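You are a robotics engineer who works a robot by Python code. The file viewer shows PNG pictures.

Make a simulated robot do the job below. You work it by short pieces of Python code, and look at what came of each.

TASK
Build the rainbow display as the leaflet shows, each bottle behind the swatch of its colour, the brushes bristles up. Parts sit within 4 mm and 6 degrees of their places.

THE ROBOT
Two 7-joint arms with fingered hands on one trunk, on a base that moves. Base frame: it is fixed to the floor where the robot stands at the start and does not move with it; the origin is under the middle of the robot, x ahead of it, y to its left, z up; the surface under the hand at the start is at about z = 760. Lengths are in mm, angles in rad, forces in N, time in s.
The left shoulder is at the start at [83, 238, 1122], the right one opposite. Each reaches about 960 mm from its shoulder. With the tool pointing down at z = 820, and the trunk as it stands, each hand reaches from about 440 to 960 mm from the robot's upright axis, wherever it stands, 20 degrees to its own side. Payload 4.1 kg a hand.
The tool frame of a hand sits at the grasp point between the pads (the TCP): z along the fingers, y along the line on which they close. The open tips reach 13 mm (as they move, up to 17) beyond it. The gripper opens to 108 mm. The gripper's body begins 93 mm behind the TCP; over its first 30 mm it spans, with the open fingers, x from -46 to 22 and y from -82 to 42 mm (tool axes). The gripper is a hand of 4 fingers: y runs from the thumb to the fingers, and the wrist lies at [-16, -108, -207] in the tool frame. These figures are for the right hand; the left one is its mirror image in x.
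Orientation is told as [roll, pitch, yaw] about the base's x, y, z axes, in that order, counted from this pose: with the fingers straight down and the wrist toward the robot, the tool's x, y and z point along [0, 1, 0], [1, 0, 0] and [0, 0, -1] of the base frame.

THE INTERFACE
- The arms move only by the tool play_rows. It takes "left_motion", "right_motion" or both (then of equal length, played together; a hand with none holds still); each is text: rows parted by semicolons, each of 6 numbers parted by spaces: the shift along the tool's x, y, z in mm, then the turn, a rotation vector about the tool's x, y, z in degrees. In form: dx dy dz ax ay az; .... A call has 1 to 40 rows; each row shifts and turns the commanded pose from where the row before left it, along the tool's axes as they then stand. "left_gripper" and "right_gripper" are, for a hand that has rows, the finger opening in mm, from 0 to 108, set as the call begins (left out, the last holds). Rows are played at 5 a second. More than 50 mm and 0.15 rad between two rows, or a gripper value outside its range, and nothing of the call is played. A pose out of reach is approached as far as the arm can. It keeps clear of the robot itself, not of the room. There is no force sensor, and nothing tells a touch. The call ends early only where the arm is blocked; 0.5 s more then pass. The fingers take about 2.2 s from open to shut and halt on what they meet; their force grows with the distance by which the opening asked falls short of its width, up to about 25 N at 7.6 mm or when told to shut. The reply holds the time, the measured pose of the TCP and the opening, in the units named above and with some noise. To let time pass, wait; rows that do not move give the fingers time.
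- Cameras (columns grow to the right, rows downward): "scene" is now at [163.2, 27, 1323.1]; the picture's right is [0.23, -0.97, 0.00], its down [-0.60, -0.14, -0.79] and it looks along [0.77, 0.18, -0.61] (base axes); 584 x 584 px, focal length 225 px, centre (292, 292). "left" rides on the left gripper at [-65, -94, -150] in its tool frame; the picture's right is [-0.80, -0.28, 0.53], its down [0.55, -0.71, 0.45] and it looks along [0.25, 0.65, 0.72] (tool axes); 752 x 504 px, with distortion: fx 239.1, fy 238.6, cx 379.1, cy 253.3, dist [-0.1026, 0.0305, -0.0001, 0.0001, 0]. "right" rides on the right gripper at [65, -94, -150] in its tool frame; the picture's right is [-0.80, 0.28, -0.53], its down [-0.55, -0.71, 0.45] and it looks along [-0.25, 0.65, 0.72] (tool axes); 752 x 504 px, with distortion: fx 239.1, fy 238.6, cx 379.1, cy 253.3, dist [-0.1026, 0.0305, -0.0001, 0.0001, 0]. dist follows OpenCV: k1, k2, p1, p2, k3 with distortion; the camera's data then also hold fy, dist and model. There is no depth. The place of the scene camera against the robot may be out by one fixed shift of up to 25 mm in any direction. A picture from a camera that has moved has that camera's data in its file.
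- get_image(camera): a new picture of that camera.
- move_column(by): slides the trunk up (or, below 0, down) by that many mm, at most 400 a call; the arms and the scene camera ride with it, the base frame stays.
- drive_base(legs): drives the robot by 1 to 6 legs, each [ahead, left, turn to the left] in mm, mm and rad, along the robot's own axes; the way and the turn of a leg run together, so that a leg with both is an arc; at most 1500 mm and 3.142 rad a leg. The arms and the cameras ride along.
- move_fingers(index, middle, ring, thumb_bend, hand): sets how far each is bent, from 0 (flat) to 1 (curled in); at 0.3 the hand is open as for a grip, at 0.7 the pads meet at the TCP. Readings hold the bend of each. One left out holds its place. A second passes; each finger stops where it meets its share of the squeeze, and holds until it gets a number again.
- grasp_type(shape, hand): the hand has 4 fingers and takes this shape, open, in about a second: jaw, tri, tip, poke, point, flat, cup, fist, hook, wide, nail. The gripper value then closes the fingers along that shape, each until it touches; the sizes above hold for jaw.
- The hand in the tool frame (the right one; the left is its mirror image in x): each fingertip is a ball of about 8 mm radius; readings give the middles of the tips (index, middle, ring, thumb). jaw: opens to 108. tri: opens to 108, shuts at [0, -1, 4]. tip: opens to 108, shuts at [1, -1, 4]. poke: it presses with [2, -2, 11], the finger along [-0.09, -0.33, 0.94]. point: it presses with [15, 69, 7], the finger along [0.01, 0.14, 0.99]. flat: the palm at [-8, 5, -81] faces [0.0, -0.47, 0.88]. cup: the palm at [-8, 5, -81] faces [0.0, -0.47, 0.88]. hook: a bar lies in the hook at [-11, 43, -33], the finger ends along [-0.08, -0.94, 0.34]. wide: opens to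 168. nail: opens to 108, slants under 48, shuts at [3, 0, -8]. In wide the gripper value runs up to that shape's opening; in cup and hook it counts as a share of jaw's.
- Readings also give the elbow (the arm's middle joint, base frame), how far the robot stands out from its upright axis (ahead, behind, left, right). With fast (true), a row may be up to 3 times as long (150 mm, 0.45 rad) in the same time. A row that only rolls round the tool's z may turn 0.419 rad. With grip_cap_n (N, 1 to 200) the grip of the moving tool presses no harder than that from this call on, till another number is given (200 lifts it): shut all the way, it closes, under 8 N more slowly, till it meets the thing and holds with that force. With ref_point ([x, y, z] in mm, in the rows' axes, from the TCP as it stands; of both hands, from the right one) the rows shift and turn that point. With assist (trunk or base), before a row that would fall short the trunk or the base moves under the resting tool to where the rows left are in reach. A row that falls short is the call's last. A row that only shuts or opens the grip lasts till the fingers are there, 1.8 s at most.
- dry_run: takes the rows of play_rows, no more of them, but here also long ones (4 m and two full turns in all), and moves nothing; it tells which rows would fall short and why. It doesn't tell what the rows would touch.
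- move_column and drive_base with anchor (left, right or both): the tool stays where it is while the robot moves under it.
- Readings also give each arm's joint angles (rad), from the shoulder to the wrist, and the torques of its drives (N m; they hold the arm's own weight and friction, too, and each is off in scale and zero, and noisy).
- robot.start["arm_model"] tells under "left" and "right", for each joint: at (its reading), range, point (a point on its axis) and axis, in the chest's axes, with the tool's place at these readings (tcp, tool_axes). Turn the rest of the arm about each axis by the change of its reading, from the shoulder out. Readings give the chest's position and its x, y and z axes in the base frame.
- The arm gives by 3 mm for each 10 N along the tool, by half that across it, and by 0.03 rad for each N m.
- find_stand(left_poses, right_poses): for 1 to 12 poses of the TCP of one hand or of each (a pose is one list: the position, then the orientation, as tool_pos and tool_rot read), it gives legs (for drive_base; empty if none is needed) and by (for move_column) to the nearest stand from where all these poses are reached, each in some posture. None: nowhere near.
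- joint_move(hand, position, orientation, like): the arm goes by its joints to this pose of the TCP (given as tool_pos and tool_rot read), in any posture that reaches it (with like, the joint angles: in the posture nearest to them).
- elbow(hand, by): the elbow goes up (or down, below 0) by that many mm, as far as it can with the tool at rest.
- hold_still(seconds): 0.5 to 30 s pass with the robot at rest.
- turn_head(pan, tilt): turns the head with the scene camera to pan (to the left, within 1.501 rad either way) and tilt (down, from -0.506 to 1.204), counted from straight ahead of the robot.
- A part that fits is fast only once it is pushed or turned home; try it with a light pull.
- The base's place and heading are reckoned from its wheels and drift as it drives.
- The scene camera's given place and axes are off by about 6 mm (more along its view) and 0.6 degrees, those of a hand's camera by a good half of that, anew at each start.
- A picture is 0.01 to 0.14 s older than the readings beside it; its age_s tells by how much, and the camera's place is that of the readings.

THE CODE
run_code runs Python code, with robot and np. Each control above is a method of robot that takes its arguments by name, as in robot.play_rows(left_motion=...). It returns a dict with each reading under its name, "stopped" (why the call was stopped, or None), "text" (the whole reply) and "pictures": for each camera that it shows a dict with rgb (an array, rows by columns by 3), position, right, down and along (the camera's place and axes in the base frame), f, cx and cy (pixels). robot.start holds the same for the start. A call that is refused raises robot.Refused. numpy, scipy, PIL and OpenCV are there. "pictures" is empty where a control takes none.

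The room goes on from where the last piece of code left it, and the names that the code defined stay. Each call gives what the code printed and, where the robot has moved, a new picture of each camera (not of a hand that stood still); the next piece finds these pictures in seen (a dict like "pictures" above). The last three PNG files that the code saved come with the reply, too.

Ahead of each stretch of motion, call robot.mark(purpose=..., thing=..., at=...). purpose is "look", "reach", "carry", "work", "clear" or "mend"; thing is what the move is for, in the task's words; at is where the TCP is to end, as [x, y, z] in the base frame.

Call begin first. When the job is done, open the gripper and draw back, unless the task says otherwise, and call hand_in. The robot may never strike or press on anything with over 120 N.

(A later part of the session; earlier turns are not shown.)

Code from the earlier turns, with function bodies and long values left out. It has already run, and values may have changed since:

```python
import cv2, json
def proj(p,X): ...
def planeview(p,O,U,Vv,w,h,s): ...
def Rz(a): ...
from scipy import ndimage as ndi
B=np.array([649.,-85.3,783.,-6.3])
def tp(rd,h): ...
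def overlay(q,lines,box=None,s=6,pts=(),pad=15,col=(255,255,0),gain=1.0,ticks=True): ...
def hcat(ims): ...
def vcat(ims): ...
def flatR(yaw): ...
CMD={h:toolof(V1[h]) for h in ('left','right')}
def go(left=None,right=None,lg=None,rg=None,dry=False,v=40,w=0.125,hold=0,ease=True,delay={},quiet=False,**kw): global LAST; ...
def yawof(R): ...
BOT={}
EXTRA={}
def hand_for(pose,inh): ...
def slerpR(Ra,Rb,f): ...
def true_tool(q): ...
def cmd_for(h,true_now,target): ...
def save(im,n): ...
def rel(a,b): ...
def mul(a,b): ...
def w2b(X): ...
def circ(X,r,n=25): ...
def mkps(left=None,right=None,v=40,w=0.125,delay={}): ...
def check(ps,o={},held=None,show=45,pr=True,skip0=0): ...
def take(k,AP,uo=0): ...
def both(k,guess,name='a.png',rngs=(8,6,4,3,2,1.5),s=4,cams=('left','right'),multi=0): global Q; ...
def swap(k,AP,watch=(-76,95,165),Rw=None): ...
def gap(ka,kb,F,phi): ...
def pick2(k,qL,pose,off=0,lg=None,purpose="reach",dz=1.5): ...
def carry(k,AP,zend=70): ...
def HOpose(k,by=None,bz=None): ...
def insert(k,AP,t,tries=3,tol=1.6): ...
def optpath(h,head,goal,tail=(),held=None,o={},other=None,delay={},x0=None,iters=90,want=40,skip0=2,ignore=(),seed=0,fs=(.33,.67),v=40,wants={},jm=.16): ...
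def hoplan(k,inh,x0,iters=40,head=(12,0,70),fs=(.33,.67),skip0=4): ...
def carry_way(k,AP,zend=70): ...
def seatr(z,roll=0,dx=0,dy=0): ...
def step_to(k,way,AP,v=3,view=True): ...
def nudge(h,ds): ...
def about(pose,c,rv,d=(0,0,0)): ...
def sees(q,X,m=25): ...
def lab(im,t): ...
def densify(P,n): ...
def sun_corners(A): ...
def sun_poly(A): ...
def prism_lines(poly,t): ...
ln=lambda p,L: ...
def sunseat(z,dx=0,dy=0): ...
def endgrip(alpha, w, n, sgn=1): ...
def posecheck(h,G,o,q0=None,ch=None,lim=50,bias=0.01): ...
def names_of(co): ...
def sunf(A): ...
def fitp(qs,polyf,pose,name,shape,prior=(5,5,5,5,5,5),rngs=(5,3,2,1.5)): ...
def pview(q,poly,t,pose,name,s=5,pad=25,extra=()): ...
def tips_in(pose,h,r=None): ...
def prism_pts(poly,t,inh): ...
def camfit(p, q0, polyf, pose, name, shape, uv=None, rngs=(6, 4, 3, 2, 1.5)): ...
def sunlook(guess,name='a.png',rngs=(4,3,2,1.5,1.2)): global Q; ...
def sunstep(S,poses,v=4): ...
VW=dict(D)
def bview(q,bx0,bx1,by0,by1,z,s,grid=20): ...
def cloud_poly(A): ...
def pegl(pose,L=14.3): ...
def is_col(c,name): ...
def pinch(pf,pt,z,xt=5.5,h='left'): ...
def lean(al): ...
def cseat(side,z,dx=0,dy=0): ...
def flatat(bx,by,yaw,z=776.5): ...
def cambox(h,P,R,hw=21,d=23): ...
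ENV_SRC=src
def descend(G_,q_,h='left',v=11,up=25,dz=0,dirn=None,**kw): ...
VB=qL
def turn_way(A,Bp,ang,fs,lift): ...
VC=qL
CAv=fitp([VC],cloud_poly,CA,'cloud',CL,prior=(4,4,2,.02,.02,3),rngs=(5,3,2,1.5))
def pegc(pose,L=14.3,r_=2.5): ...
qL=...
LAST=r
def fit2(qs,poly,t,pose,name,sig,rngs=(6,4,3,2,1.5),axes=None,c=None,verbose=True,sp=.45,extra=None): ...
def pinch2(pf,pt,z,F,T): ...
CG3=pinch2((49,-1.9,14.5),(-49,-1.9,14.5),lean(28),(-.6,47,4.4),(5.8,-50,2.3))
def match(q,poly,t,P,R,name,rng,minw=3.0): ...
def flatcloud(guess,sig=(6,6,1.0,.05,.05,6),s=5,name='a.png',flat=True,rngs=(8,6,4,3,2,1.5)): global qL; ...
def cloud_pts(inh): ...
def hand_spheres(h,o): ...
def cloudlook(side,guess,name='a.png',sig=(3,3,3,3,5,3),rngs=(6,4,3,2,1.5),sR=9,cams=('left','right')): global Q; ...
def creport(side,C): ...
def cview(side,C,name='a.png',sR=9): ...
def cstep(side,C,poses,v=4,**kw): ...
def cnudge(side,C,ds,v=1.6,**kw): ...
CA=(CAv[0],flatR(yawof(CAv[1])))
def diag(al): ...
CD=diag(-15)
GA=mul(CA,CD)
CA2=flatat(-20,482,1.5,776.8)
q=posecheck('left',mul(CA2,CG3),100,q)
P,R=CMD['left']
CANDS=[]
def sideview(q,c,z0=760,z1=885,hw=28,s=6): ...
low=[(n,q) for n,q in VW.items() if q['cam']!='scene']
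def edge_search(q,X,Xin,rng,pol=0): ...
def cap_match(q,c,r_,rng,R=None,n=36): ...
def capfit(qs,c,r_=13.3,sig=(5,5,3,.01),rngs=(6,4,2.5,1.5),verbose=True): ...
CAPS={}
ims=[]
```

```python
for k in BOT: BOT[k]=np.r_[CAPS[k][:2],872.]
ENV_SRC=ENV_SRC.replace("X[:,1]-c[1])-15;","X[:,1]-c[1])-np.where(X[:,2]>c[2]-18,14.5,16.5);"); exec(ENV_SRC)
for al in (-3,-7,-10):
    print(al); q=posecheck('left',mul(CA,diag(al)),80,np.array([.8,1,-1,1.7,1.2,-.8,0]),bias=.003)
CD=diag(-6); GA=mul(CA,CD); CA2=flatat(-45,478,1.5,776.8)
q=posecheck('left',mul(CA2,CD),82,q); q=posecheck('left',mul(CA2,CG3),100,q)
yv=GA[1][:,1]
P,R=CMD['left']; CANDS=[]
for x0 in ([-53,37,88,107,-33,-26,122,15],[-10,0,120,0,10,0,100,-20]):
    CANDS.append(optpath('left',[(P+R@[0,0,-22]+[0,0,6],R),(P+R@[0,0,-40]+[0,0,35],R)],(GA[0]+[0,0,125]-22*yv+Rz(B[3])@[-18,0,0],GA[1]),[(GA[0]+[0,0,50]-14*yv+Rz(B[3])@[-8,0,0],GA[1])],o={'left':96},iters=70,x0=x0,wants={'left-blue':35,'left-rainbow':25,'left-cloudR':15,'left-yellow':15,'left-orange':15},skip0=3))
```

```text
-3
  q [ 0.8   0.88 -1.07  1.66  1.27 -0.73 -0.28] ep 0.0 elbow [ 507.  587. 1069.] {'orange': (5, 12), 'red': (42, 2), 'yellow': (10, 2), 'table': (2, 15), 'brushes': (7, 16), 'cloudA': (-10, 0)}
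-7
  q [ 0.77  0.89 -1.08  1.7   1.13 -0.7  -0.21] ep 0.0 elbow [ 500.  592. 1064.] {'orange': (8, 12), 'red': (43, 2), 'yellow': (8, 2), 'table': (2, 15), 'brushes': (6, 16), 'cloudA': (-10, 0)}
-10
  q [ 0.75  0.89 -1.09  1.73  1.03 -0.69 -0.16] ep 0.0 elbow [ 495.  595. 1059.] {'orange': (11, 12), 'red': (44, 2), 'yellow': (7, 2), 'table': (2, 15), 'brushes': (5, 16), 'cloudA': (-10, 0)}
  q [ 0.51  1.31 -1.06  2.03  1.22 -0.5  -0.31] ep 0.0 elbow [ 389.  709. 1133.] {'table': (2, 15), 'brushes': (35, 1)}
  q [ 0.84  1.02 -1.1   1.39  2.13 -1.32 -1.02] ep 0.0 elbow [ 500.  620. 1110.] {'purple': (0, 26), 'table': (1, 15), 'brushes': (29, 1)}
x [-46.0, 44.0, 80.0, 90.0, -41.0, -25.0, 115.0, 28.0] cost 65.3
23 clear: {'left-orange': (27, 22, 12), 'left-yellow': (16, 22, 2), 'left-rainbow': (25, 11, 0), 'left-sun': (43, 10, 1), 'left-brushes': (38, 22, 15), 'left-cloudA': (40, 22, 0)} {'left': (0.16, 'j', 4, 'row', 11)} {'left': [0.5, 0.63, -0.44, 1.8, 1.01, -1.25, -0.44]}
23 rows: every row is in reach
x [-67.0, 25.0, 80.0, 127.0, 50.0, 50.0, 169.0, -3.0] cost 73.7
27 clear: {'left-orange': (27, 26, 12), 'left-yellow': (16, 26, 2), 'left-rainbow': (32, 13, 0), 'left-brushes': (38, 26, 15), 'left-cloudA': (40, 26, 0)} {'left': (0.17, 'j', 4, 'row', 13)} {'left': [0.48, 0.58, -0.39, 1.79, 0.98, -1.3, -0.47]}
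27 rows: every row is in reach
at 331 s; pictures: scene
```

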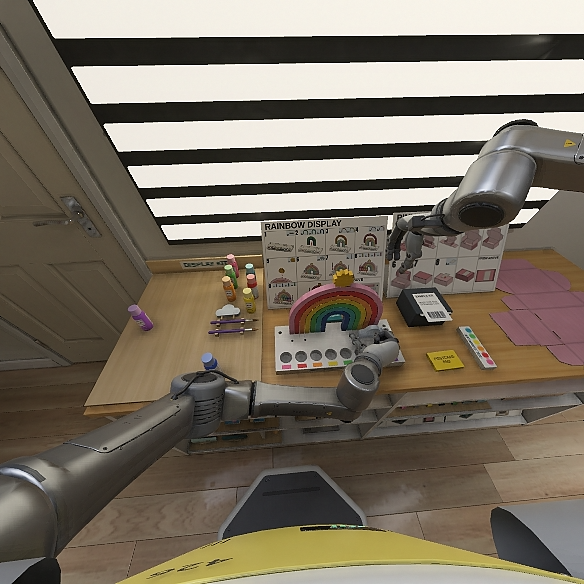

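```python
a,b,xA=CANDS[0]
robot.mark(purpose="reach",thing="cloud",at=GA[0].tolist())
r=go(**a); print(r['left_fingertips'])
C1=flatcloud(CA,sig=(4,4,1,.05,.05,3))
for k in ('yellow','orange','red','green'):
    if sees(qL,CAPS[k],15): print(k); capfit([qL],CAPS[k],13.5,sig=(3,3,.5,.01))
for sp in ((-60,470,-25),(-50,480,-40),(-70,465,-10)):
    print(sp); posecheck('left',mul(flatat(*sp),CG3),100,bias=.003)
```

```text
left t 335.6 pos [779.4 276.7 833. ] err [-2.84  0.42  1.07] rot err [-0.1  -0.01 -0.03] w 95.7 elbow [442.2, 549.7, 959.1] q [ 0.49  0.63 -0.44  1.82  0.99 -1.26 -0.43]
[[0.1, 58.3, 3.7], [9.9, -4.2, -50.8], [27.5, -6.7, -59.2], [7.0, -57.5, 2.4]]
  face n [74] med 0.05 d [ 0.2  0.2 -0.3] [ 0.  -0.   0.1] sd [0.5  0.25 0.7 ] [0.05 0.05 0.22] bias [0.02]
yellow
  cap [790.2 175.2 871.3] r 13.50 n [36] med 0.12 d [-0.7  0.6 -0.1]
orange
  cap [860.4 233.3 871.9] r 13.50 n [7] med 0.35 d [-0.6 -8.5  0.3]
red
  cap [861.6 153.7 872.3] r 13.50 n [11] med 0.51 d [ 5.  -5.4  0.5]
green
  cap [917.4 236.3 871.6] r 13.50 n [12] med 0.56 d [-5.1  1.5 -0.4]
(-60, 470, -25)
  q [ 0.65  0.73 -0.63  1.4   1.69 -1.89 -1.13] ep 0.0 elbow [ 488.  562. 1011.] {'purple': (23, 26), 'blue': (44, 1), 'table': (1, 15), 'brushes': (30, 12)}
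(-50, 480, -40)
  q [ 0.73  0.7  -0.73  1.35  1.66 -1.99 -1.33] ep 0.0 elbow [ 510.  542. 1022.] {'blue': (47, 2), 'table': (1, 15), 'brushes': (33, 12)}
(-70, 465, -10)
  q [ 0.55  0.77 -0.52  1.49  1.7  -1.77 -0.94] ep 0.0 elbow [ 457.  587. 1000.] {'purple': (0, 26), 'blue': (46, 1), 'table': (1, 15), 'brushes': (34, 12)}
at 336 s; pictures: scene, left, a.png
```

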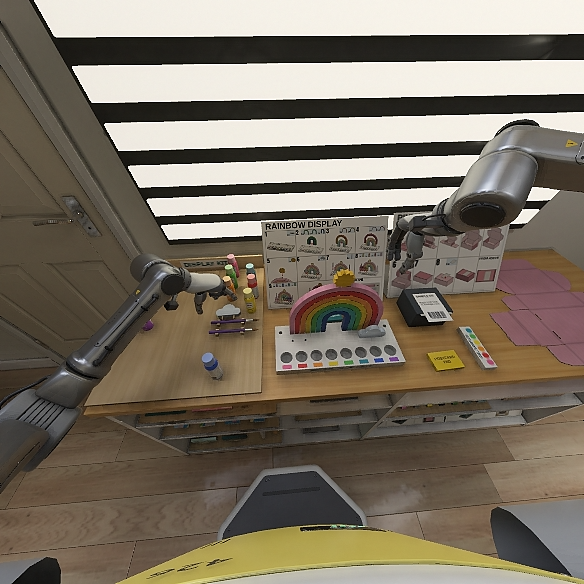

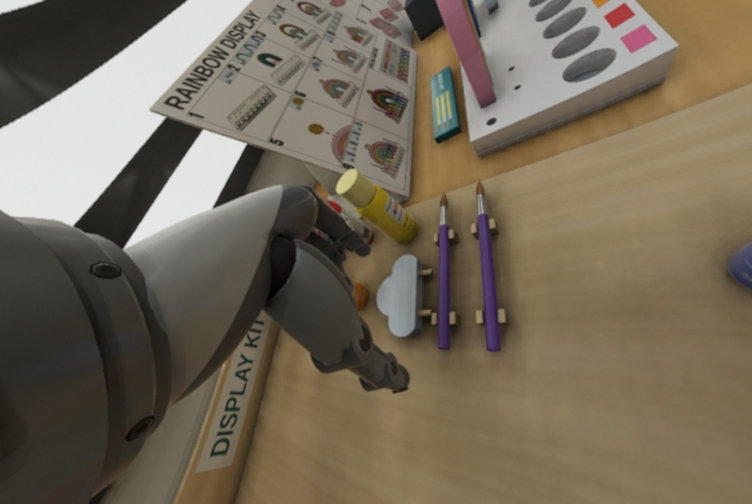

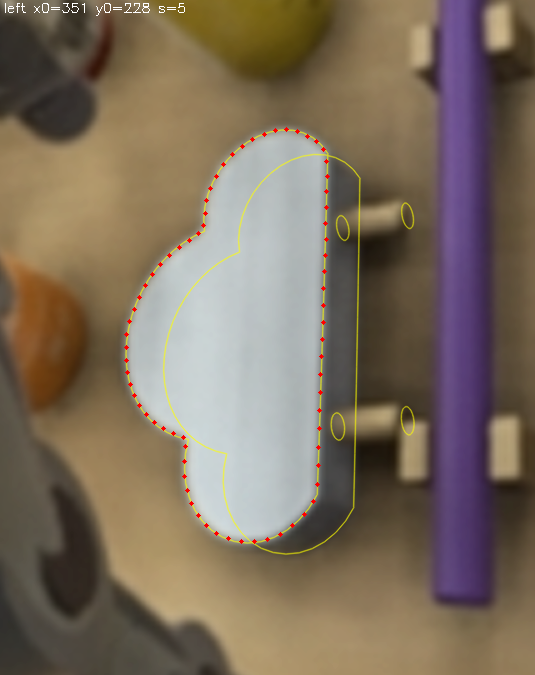

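```python
VA=qL
G_=mul(C1,CD); T_=true_tool(qL); yv=G_[1][:,1]
way=[cmd_for('left',T_,(G_[0]+[0,0,36]-7*yv+Rz(B[3])@[-5,0,0],G_[1])),cmd_for('left',T_,(G_[0]+[0,0,17]-.5*yv+Rz(B[3])@[-1,0,0],G_[1])),cmd_for('left',T_,(G_[0]+[0,0,1.0]-.5*yv+Rz(B[3])@[-1,0,0],G_[1]))]
r=go(left=way,v=8,lg=80); print(r['left_joint torques'],r['left_fingertips'])
C2=flatcloud(C1,sig=(2,2,1,.05,.05,2)); t=tips_in(C2,'left'); print(t.round(1))
```

```text
left t 337.6 pos [796.9 263.6 782.6] err [ 0.35  0.33 -0.12] rot err [ 0.09 -0.1   0.17] w 81.7 elbow [447.0, 528.2, 947.0] q [ 0.5   0.56 -0.49  1.68  0.96 -1.17 -0.5 ]
[19.26, 7.33, 7.48, 7.24, -0.58, 0.79, 0.09] [[0.2, 47.1, 4.0], [9.9, -4.2, -50.8], [27.5, -6.7, -59.2], [5.6, -46.4, 3.2]]
  face n [69] med 0.16 d [ 1.6 -1.3 -0.8] [ 0.  -0.   0.2] sd [0.44 0.21 0.53] [0.05 0.05 0.23] bias [-0.08]
[[ 30.8  -4.   41.1]
 [-17.9 -58.4  20.9]
 [-27.8 -68.5  34.6]
 [-55.1  -3.3   3.7]]
at 338 s; pictures: scene, left, a.png
```

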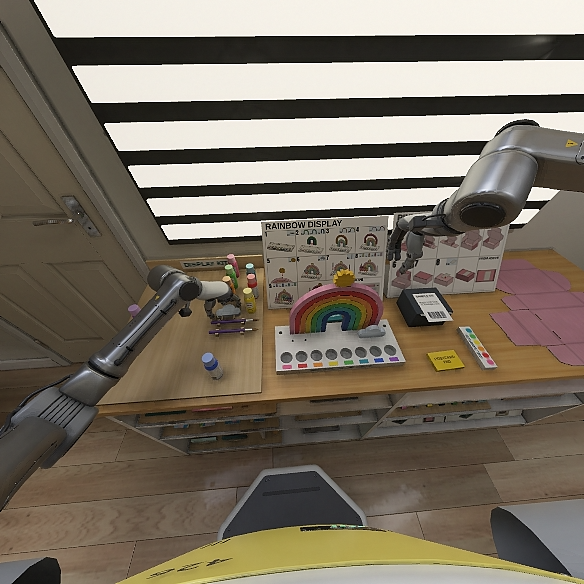

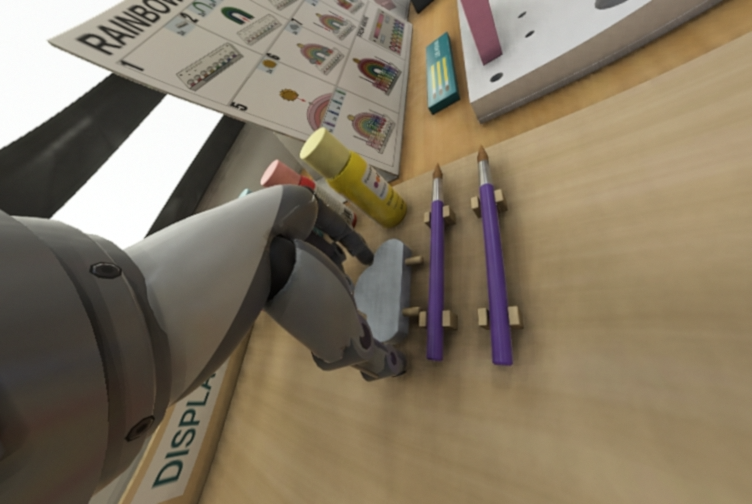

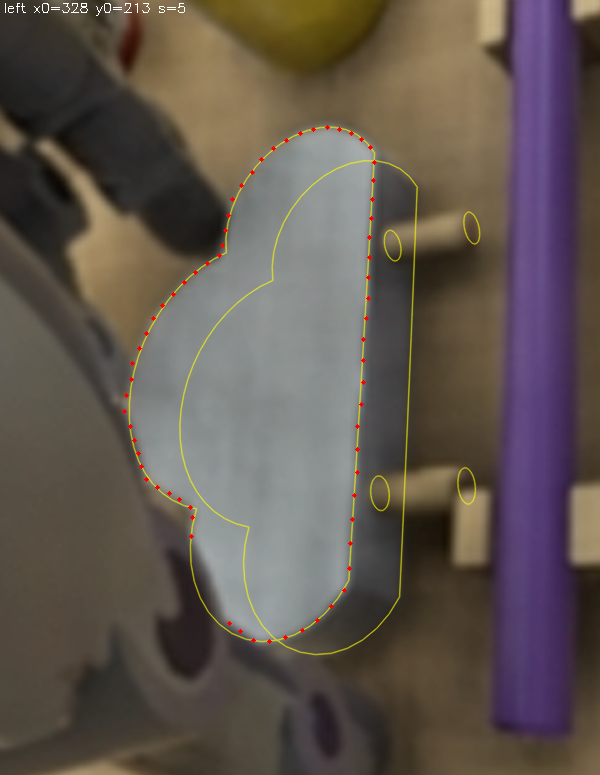

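```python
VA2=qL
P,R=CMD['left']
r=go(left=[(P+[0,0,-1.2]+1.0*R[:,1],R)],v=3,lg=0,hold=5); print(r['left_fingertips'],r['left_joint torques'])
C3=flatcloud(C2,sig=(3,3,.7,1,1,3),flat=False); t=tips_in(C3,'left'); print(t.round(1))
INC=rel(true_tool(qL),C3); CA2=flatat(-55,476,-32,C3[0][2])
CG4=pinch2((49,-2.4,14.3),(-49,-2.4,14.3),lean(26),(-.3,47,4.2),(5.8,-48,2.6))
P,R=CMD['left']; ang=yawof(CA2[1])-yawof(C3[1]); G2=hand_for(CA2,INC); G2=(np.r_[G2[0][:2],P[2]+2.0],Rz(ang)@R)
way=[(P+[0,0,16]+Rz(B[3])@[-2,2,0],R),(P+[0,0,33]+Rz(B[3])@[-14,22,0],R)]+turn_way((P,R),G2,ang,[(.55,.45),(.95,.95),(1,1)],[36,20,0])
EXTRA.pop('cloudA',None)
b,mm=check(mkps(left=way,v=22),{'left':66},('left',cloud_pts(INC))); go(left=way,v=22,dry=True)
```

```text
left t 340.5 pos [797.5 261.8 782.9] err [ 0.59 -0.54  1.35] rot err [ 0.09 -0.1   0.17] w 59.4 elbow [446.8, 527.6, 943.3] q [ 0.5   0.56 -0.49  1.67  0.96 -1.17 -0.5 ]
[[-0.4, 34.1, 4.2], [8.4, -3.0, -63.1], [26.3, -4.2, -71.1], [3.5, -42.1, 2.6]] [19.76, 7.8, 7.89, 6.99, -0.59, 0.76, 0.01]
  face n [59] med 0.14 d [-1.1  1.  -0. ] [ 0.6 -0.3  0.3] sd [0.46 0.38 0.56] [0.73 0.47 0.61] bias [-0.12]
[[ 22.3  -3.8  36.5]
 [-13.6 -70.6  21.3]
 [-22.5 -80.2  35.9]
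 [-47.5  -3.7   5.8]]
13 clear: {'left-orange': (6, 0, 12), 'left-yellow': (13, 0, 2), 'left-table': (3, 12, 15), 'left-brushes': (11, 0, 16), 'held-orange': (23, 0, 35), 'held-yellow': (23, 0, 2), 'held-table': (-1, 12, 27), 'held-brushes': (3, 0, 64)} {'left': (0.62, 'j', 4, 'row', 8)} {'left': [0.29, 0.91, -0.38, 1.86, 1.53, -1.33, -1.19]}
13 rows: every row is in reach
at 341 s; pictures: scene, left, a.png
```

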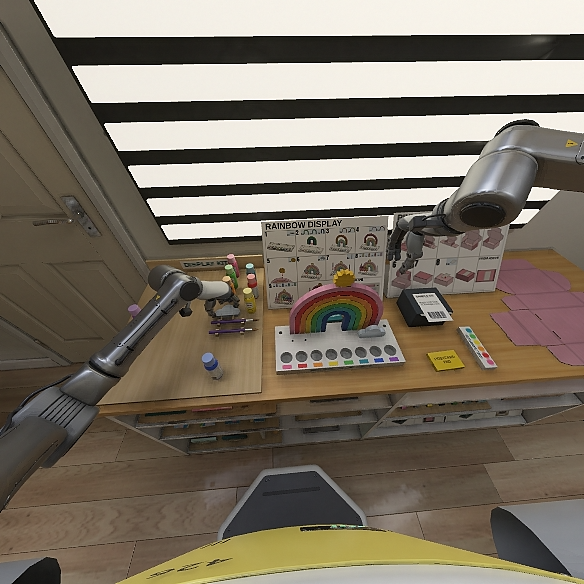

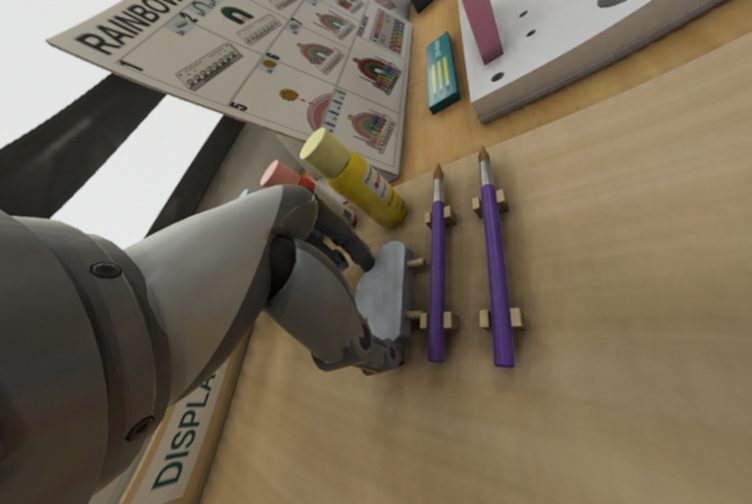

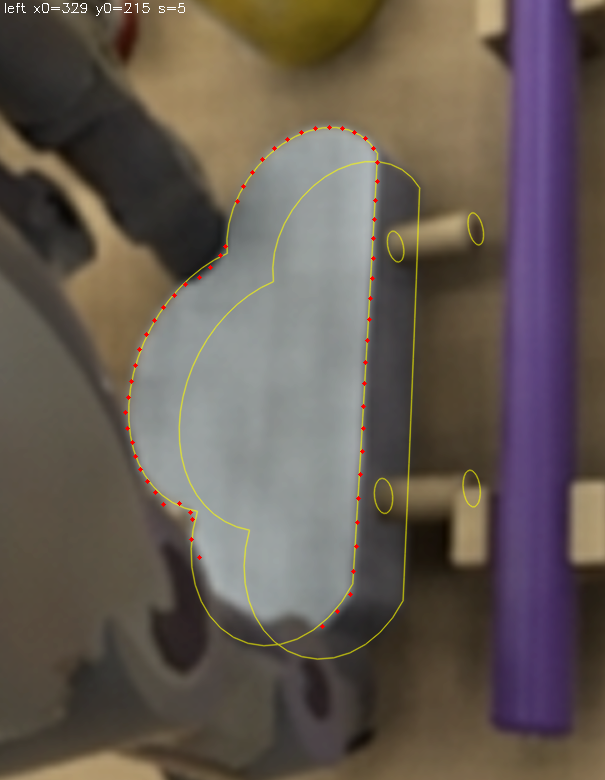

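```python
robot.mark(purpose="carry",thing="cloud",at=G2[0].tolist())
r=go(left=[(P+[0,0,28]+Rz(B[3])@[0,1,0],R)],v=10); print(r['left_fingertips'])
C3b=flatcloud(mul(tp(r,'left'),INC),sig=(2,2,1.5,4,4,3),flat=False,name='p.png'); t=tips_in(C3b,'left'); print(t.round(1))
tilt=np.degrees(np.arccos(-C3b[1][2,1])); print('tilt',tilt)
if r['left_width']>52 and tilt<8 and t[[0,3],1].min()>-8:
    way=[(P+[0,0,38]+Rz(B[3])@[-14,25,0],R)]+turn_way((P,R),G2,ang,[(.55,.45),(.95,.95),(1,1)],[38,20,0])
    b,mm=check(mkps(left=way,v=22),{'left':66},('left',cloud_pts(INC)))
    r=go(left=way,v=22); print(r['left_joint torques'],r['left_fingertips'])
    r=go(left=[],lg=104)
    C4=flatcloud((mul(tp(LAST,'left'),INC)[0]*[1,1,0]+[0,0,776.3],CA2[1]),sig=(5,5,1.2,.05,.05,5)); print(tips_in(C4,'left').round(1),w2b(C4[0]))
```

```text
left t 342.0 pos [796.4 260.9 810.7] err [-0.63 -2.43  1.15] rot err [ 0.03 -0.25  0.17] w 59.4 elbow [453.1, 531.7, 953.4] q [ 0.52  0.58 -0.48  1.72  0.97 -1.21 -0.46]
[[-2.1, 34.3, 3.5], [8.4, -3.0, -63.1], [26.3, -4.2, -71.1], [3.5, -42.1, 2.6]]
  face n [67] med 0.23 d [ 1.1 -1.4  0.3] [ 4.4 -0.4  3.5] sd [0.68 0.32 0.84] [0.54 0.56 0.51] bias [-0.08]
[[ 23.3  -5.9  31.5]
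 [-19.6 -69.1  20.8]
 [-28.3 -77.8  36.1]
 [-49.    0.2   6.7]]
tilt 5.160216635223944
12 clear: {'left-orange': (11, 0, 12), 'left-yellow': (20, 0, 2), 'left-table': (3, 11, 15), 'left-brushes': (22, 6, 0), 'held-orange': (26, 0, 34), 'held-yellow': (31, 0, 2), 'held-table': (-1, 11, 27), 'held-brushes': (15, 0, 82)} {'left': (0.62, 'j', 4, 'row', 8)} {'left': [0.29, 0.91, -0.38, 1.86, 1.53, -1.34, -1.19]}
left t 345.4 pos [666.5 393.6 783.6] err [-1.1  -1.73  0.05] rot err [ 0.02 -0.14  0.4 ] w 59.5 elbow [367.0, 647.7, 987.3] q [ 0.27  0.88 -0.35  1.88  1.5  -1.36 -1.16]
[13.89, 12.44, 8.42, 5.54, -0.19, 0.47, 0.02] [[-2.1, 34.3, 3.5], [8.4, -3.0, -63.1], [26.3, -4.2, -71.1], [3.5, -42.1, 2.6]]
left t 350.6 pos [666.4 393.5 783.6] err [-1.2  -1.83  0.05] rot err [ 0.02 -0.14  0.4 ] w 98.6 elbow [367.0, 647.7, 987.3] q [ 0.27  0.88 -0.35  1.88  1.5  -1.36 -1.16]
  face n [63] med 0.13 d [-0.3  1.7 -0.4] [ 0. -0. -0.] sd [0.36 0.49 0.68] [0.05 0.05 0.23] bias [-0.1]
[[ 45.2  -5.6  47.4]
 [-13.3 -59.5  23.8]
 [-23.8 -69.9  35.9]
 [-62.1  -5.    0.8]] [-56.25 475.71 -13.3 ]
at 351 s; pictures: scene, left, p.png, a.png
```

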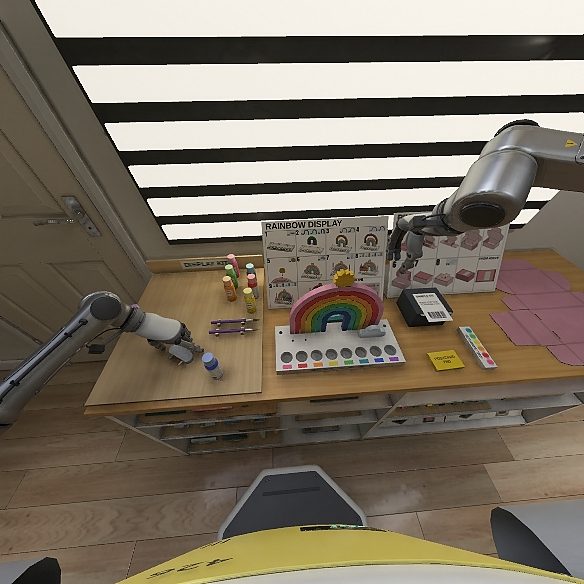

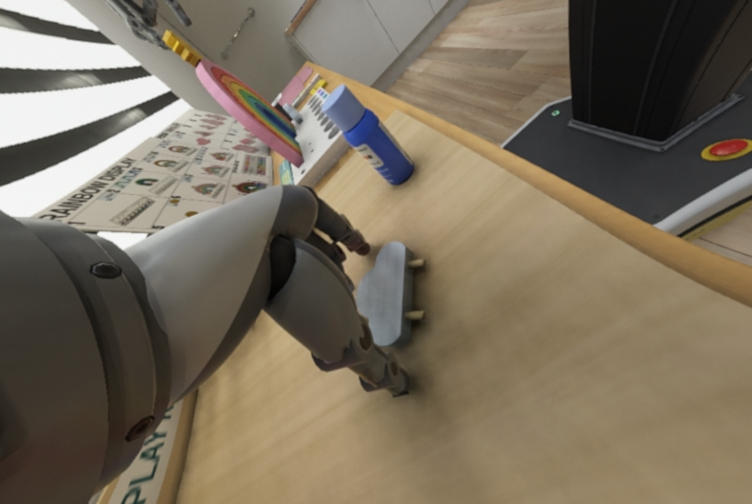

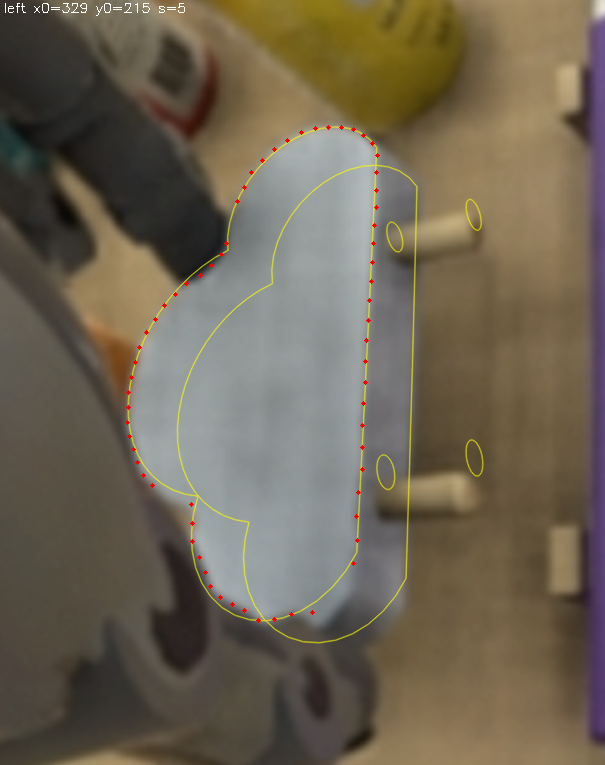

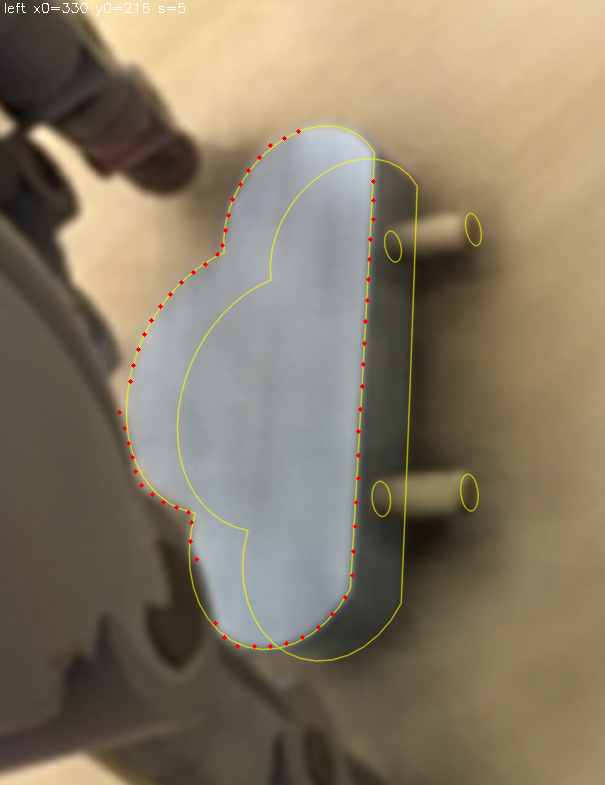

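```python
G3=mul(C4,CG4); T_=true_tool(qL); P,R=CMD['left']; g=cmd_for('left',T_,(G3[0]+[0,0,.6],G3[1]))
way=[(P+(g[0]-P)*.25+[0,0,7],slerpR(R,g[1],.15)),(P+(g[0]-P)*.9+[0,0,8],slerpR(R,g[1],.9)),g]
ps=mkps(left=way,v=8,w=.1); b,mm=check(ps,{'left':98}); go(left=way,v=8,w=.1,dry=True)
f=np.array(LAST['left_fingertips'])[[0,3]]
print([ (((f@R_.T+P_)-C4[0])@C4[1]).round(0).tolist() for P_,R_ in ps['left'][::2]])
```

```text
10 clear: {'left-purple': (34, 9, 26), 'left-table': (1, 9, 15), 'left-brushes': (35, 9, 12)} {'left': (0.14, 'j', 6, 'row', 9)} {'left': [0.72, 0.77, -0.75, 1.39, 1.74, -1.87, -1.26]}
10 rows: every row is in reach
[[[44.0, -8.0, 46.0], [-64.0, -8.0, 1.0]], [[49.0, -11.0, 38.0], [-63.0, -13.0, 4.0]], [[52.0, -11.0, 29.0], [-63.0, -13.0, 9.0]], [[55.0, -11.0, 21.0], [-62.0, -12.0, 13.0]], [[56.0, -6.0, 16.0], [-61.0, -5.0, 15.0]]]
at 351 s; pictures: scene
```

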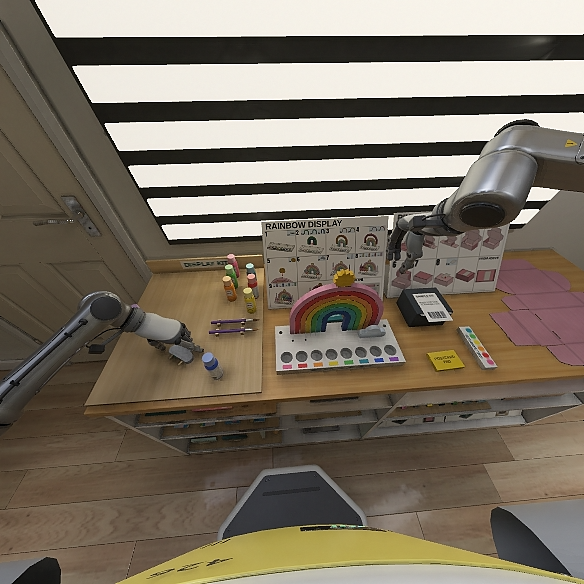

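```python
robot.mark(purpose="reach",thing="cloud",at=G3[0].tolist())
r=go(left=way,v=8,w=.1); print(r['left_joint torques'],r['left_fingertips'])
C6=flatcloud(C4,sig=(3,3,1.2,.05,.05,2),rngs=(5,4,3,2,1.5)); t=tips_in(C6,'left'); print(t.round(1))
```

```text
left t 353.1 pos [658.  392.2 783.4] err [ 0.45 -2.03  0.13] rot err [-0.04  0.18  0.4 ] w 98.6 elbow [509.9, 578.0, 1053.6] q [ 0.77  0.83 -0.87  1.41  1.83 -1.78 -1.26]
[20.4, 10.6, 9.18, 3.36, 0.05, -0.21, -0.1] [[-0.2, 57.7, 3.4], [10.8, -3.9, -51.1], [27.3, -7.7, -59.9], [6.7, -59.1, 2.1]]
  face n [47] med 0.06 d [-0.9  0.   0.1] [-0.   0.   0.1] sd [0.2  0.31 0.68] [0.05 0.05 0.2 ] bias [-0.05]
[[ 57.2  -4.2  18.4]
 [ -6.4 -48.4  48.4]
 [-11.4 -48.9  66.8]
 [-59.8  -2.7  17.5]]
at 353 s; pictures: scene, left, a.png
```

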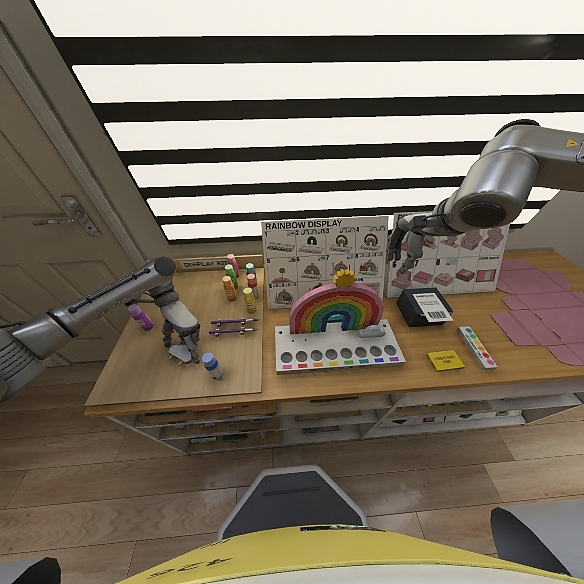

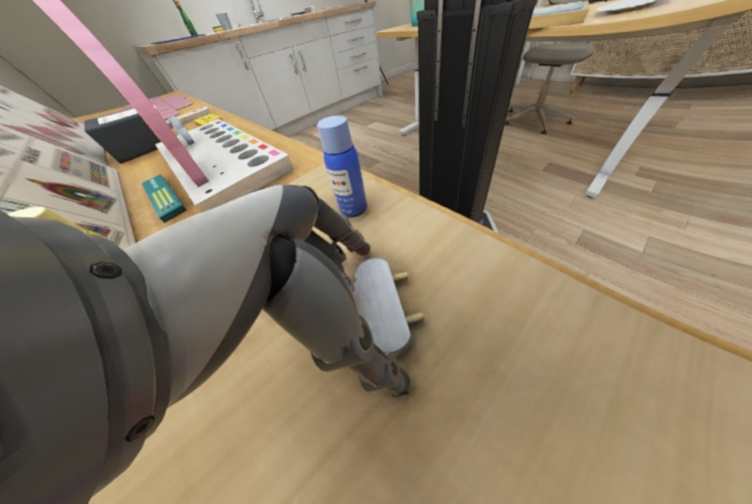

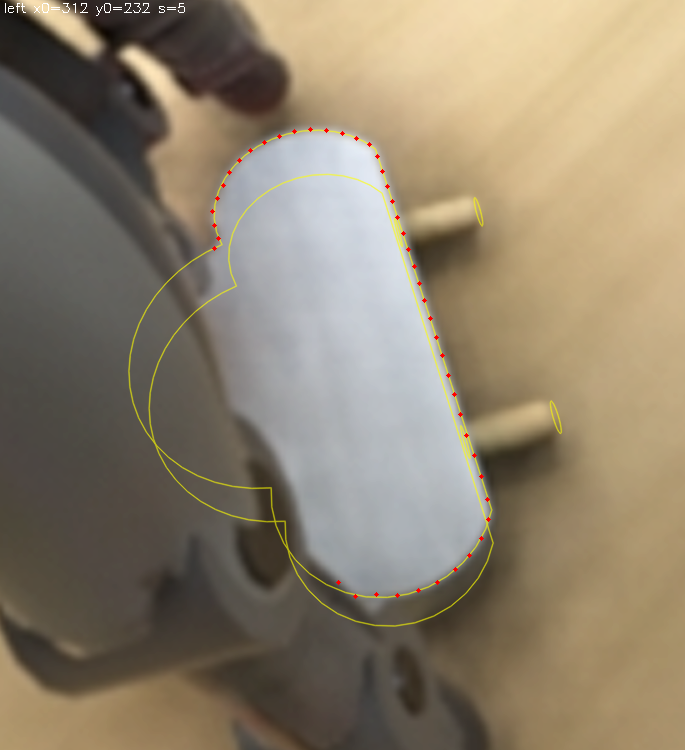

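```python
v_=C6[0]-qL['position']; v_/=np.linalg.norm(v_)
C6b=flatcloud((C6[0]-3.5*v_+C6[1][:,0]*-1,C6[1]),sig=(3,3,2.5,.05,.05,2),rngs=(1.5,1.5,1.2),s=7); t=tips_in(C6b,'left'); print(t.round(1),C6b[0][2])
```

```text
face n [46] med 0.06 d [-1.5 -1.9 -2.5] [ 0. -0. -0.] sd [0.22 0.36 0.78] [0.05 0.05 0.2 ] bias [0.05]
[[ 57.5  -3.7  18.4]
 [ -6.1 -47.8  48.4]
 [-11.1 -48.4  66.8]
 [-59.5  -2.1  17.5]] 776.5965529374814
at 353 s; pictures: a.png
```

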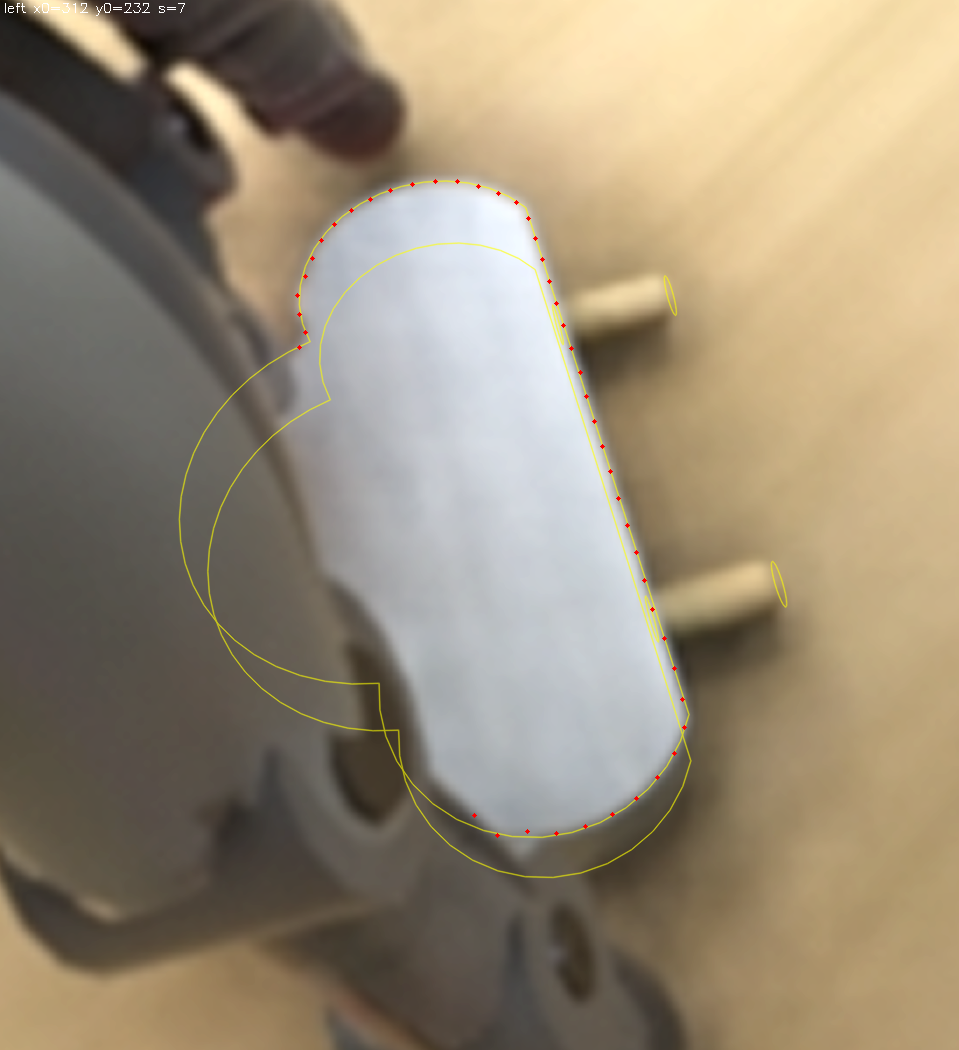

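```python
C6=C6b; P,R=CMD['left']
r=go(left=[(P-3.3*C6[1][:,2]+.8*C6[1][:,0]+[0,0,-.2],R)],v=3,lg=0,hold=7); print(r['left_fingertips'],r['left_joint torques'])
C7=flatcloud(C6,sig=(3,3,.7,1,1,3),flat=False,name='p.png',rngs=(5,4,3,2,1.5)); t=tips_in(C7,'left'); print(t.round(1))
if np.abs(t[[0,3],2]-14).max()<3.5 and t[[0,3],1].min()>-4.8 and r['left_width']>72:
    INC=rel(true_tool(qL),C7)
    robot.mark(purpose="carry",thing="cloud",at=mul(cseat(1,0),CG4)[0].tolist())
    P,R=CMD['left']; r=go(left=[(P+[0,0,12],R),(P+[0,-2,45],R)],v=16); print(r['left_fingertips'])
    C8=flatcloud(mul(tp(r,'left'),INC),sig=(1.5,1.5,1,2,2,2),flat=False,rngs=(3,2,1.5)); print(tips_in(C8,'left').round(1))
```

```text
left t 356.2 pos [654.2 394.8 784.4] err [-0.27 -0.87  1.33] rot err [ 0.   -0.06  0.62] w 80.1 elbow [505.8, 582.1, 1053.1] q [ 0.77  0.83 -0.87  1.43  1.83 -1.78 -1.25]
[[-1.1, 44.9, 4.7], [9.1, -3.3, -62.9], [27.1, -3.5, -70.7], [4.8, -48.7, 3.2]] [20.34, 11.06, 8.21, 3.03, -0.17, -0.23, -0.15]
  face n [42] med 0.07 d [ 0.3  1.1 -0.1] [ 0.2  0.2 -1.3] sd [0.26 0.32 0.65] [0.63 0.73 0.21] bias [0.1]
[[ 46.2  -3.9  13.1]
 [ -5.1 -60.5  47.2]
 [ -7.1 -59.7  66.7]
 [-47.6  -3.2  10.4]]
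at 356 s; pictures: scene, left, p.png
```

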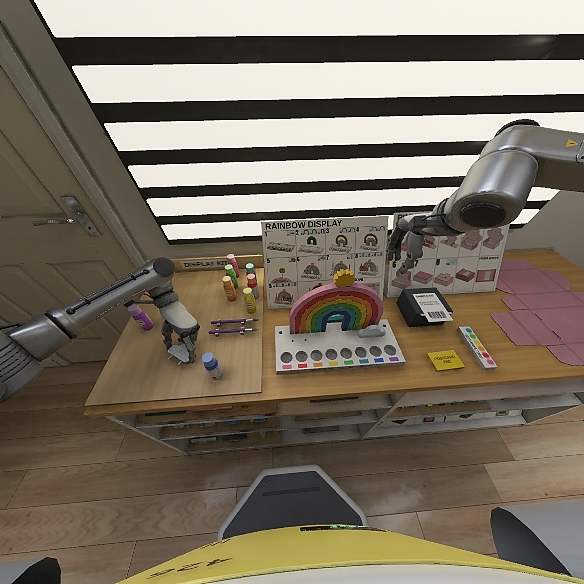

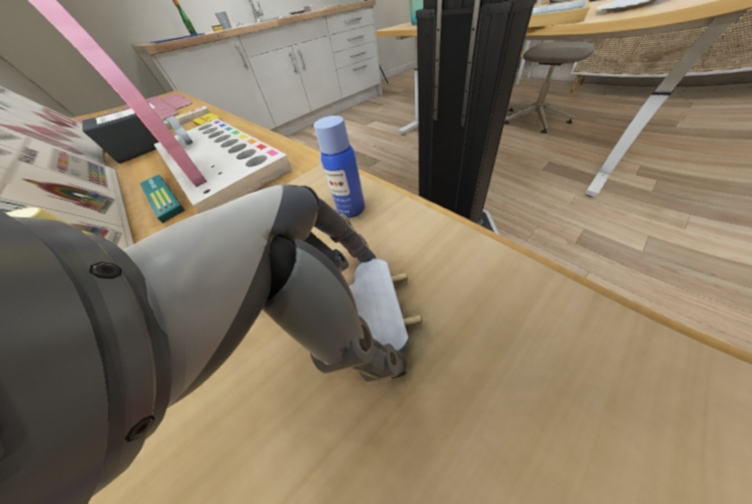

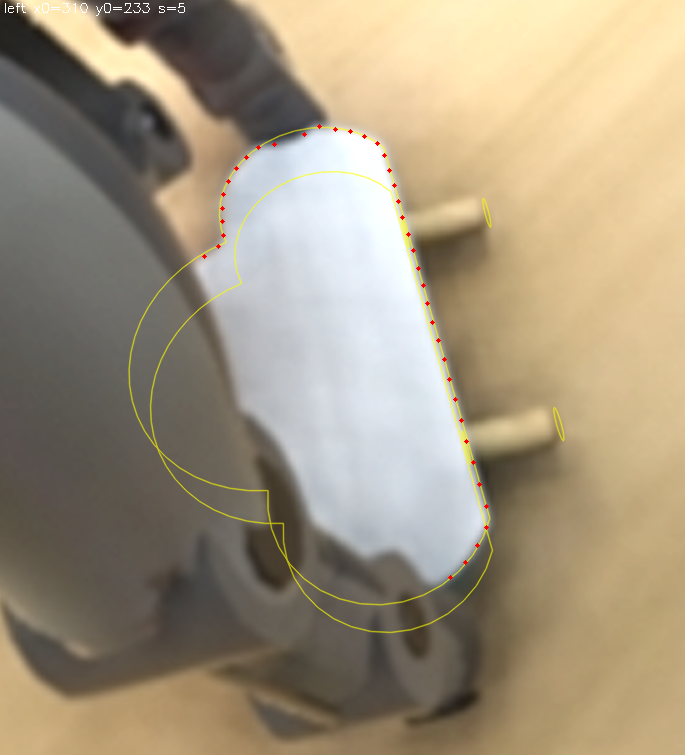

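```python
INC=rel(true_tool(qL),C7)
robot.mark(purpose="carry",thing="cloud",at=mul(cseat(1,0),CG4)[0].tolist())
P,R=CMD['left']; r=go(left=[(P+[0,0,12],R),(P+[0,-2,45],R)],v=16); print(r['left_fingertips'])
C8=flatcloud(mul(tp(r,'left'),INC),sig=(1.5,1.5,1,2,2,2),flat=False,rngs=(3,2,1.5)); print(tips_in(C8,'left').round(1))
INC=rel(true_tool(qL),C8)
goal=hand_for(cseat(1,30),INC); pre=hand_for(cseat(1,58,-18,20),INC)
P,R=CMD['left']; CANDS=[]
for x0 in ([10,0,60,0,0,0,50,0],[40,0,60,-30,0,0,50,-10]):
    CANDS.append(optpath('left',[(P+[8,-8,45],R)],pre,[goal],held=('left',cloud_pts(INC)),o={'left':80},iters=70,x0=x0,wants={'left-blue':35,'held-blue':35,'held-rainbow':17,'left-rainbow':20,'held-base':15,'left-base':30,'left-table':30},skip0=3))
```

```text
left t 357.7 pos [653.8 391.1 828.3] err [-0.67 -2.57  0.23] rot err [-0.03 -0.1   0.39] w 80.1 elbow [512.7, 597.5, 1087.2] q [ 0.83  0.91 -0.91  1.52  1.92 -1.76 -1.19]
[[-1.1, 44.9, 4.7], [9.1, -3.3, -62.9], [27.1, -3.5, -70.7], [4.8, -48.7, 3.2]]
  face n [42] med 0.15 d [ 0.4  1.7 -0.5] [ 0.9  1.  -0.2] sd [0.32 0.42 0.88] [0.84 0.98 0.22] bias [0.11]
[[ 47.6  -4.2  14.8]
 [ -3.8 -61.5  47.5]
 [ -5.8 -61.1  67. ]
 [-46.1  -3.2  12.1]]
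x [8.0, 1.0, 14.0, -1.0, -4.0, -30.0, 12.0, -9.0] cost 37.9
18 clear: {'left-blue': (37, 4, 0), 'left-table': (41, 17, 24), 'left-base': (35, 17, 15), 'left-rainbow': (22, 17, 0), 'held-blue': (35, 5, 97), 'held-table': (35, 17, 52), 'held-base': (16, 17, 52), 'held-rainbow': (17, 17, 29)} {'left': (0.17, 'j', 4, 'row', 10)} {'left': [0.12, 0.31, -1.02, 1.97, -0.45, -0.61, -0.49]}
18 rows: every row is in reach
x [27.0, 1.0, 4.0, 1.0, 12.0, -12.0, 10.0, 1.0] cost 37.9
18 clear: {'left-table': (41, 17, 24), 'left-base': (35, 17, 15), 'left-rainbow': (22, 17, 0), 'held-table': (35, 17, 52), 'held-base': (16, 17, 52), 'held-rainbow': (17, 17, 29)} {'left': (0.18, 'j', 4, 'row', 11)} {'left': [0.1, 0.28, -1.0, 1.97, -0.42, -0.6, -0.56]}
18 rows: every row is in reach
at 358 s; pictures: scene, left, a.png
```

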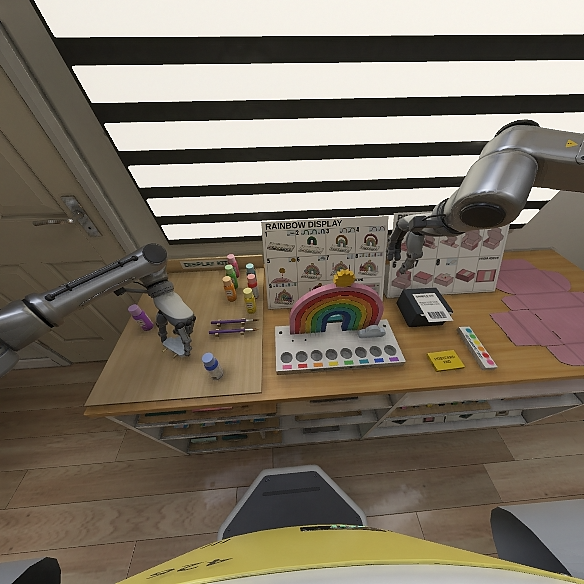

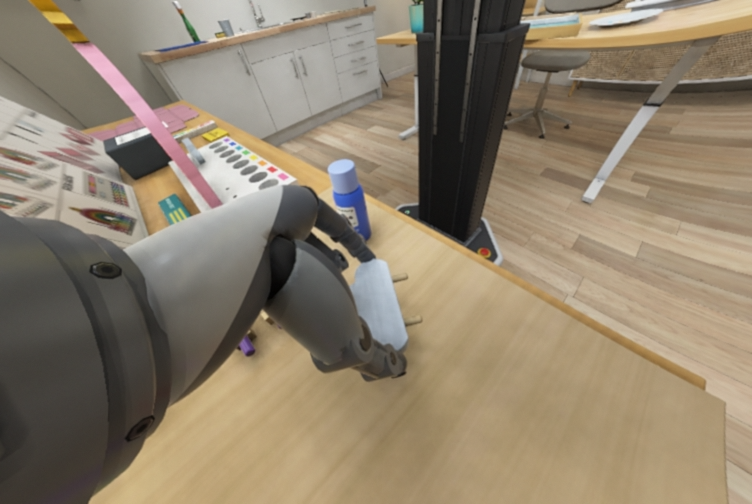

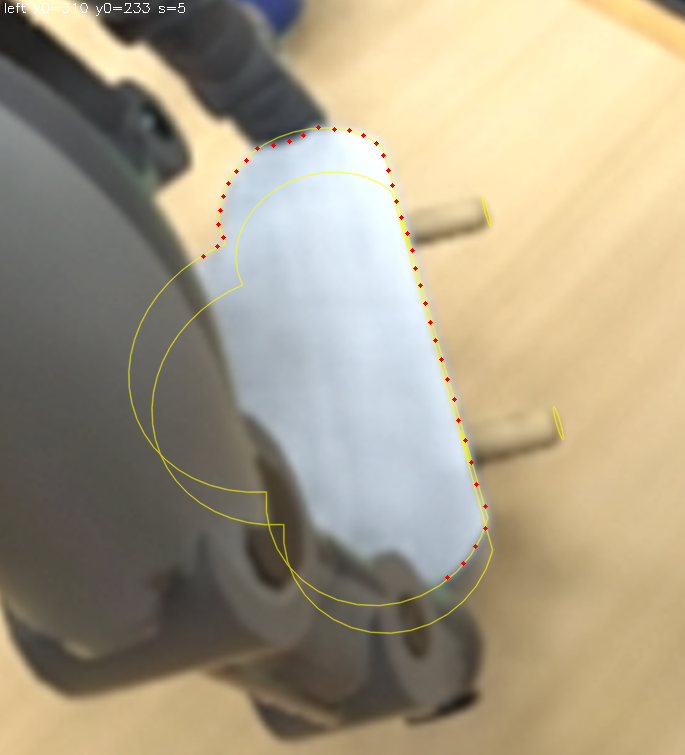

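```python
a,b,x=CANDS[1]
r=go(**a); print(r['left_fingertips'])
C=cloudlook(1,lambda Q: mul(true_tool(Q['left']),INC),sR=7)
```

```text
left t 361.8 pos [622.   35.7 831.1] err [ 1.71 -1.8  -0.95] rot err [ 0.11 -0.07  0.45] w 80.0 elbow [271.0, 444.8, 846.7] q [ 0.08  0.26 -0.98  1.97 -0.4  -0.6  -0.61]
[[-1.1, 44.9, 4.7], [9.1, -3.3, -62.9], [27.1, -3.5, -70.7], [4.8, -48.7, 3.2]]
  anchored on pink 48 pts + 7 holes, shift [-0.36  0.49 -1.44] [-1.5  -1.48  1.49]
  anchored on pink 173 pts + 11 holes, shift [ 0.81 -2.53 -1.41] [-1.84 -4.28  7.47]
  any n [57, 59] med 0.26 d [ 0.8  0.2 -0.4] [ 0.3  0.  -0.3] sd [0.17 0.13 0.09] [0.18 0.43 0.2 ] bias [-0.3  -0.23]
pegs vs holes L [ 2.16 -0.64 15.28] R [ 2.21 -0.64 15.06] tilt [ 0.3 -0.2  0.1]
at 362 s; pictures: scene, left, a.png
```

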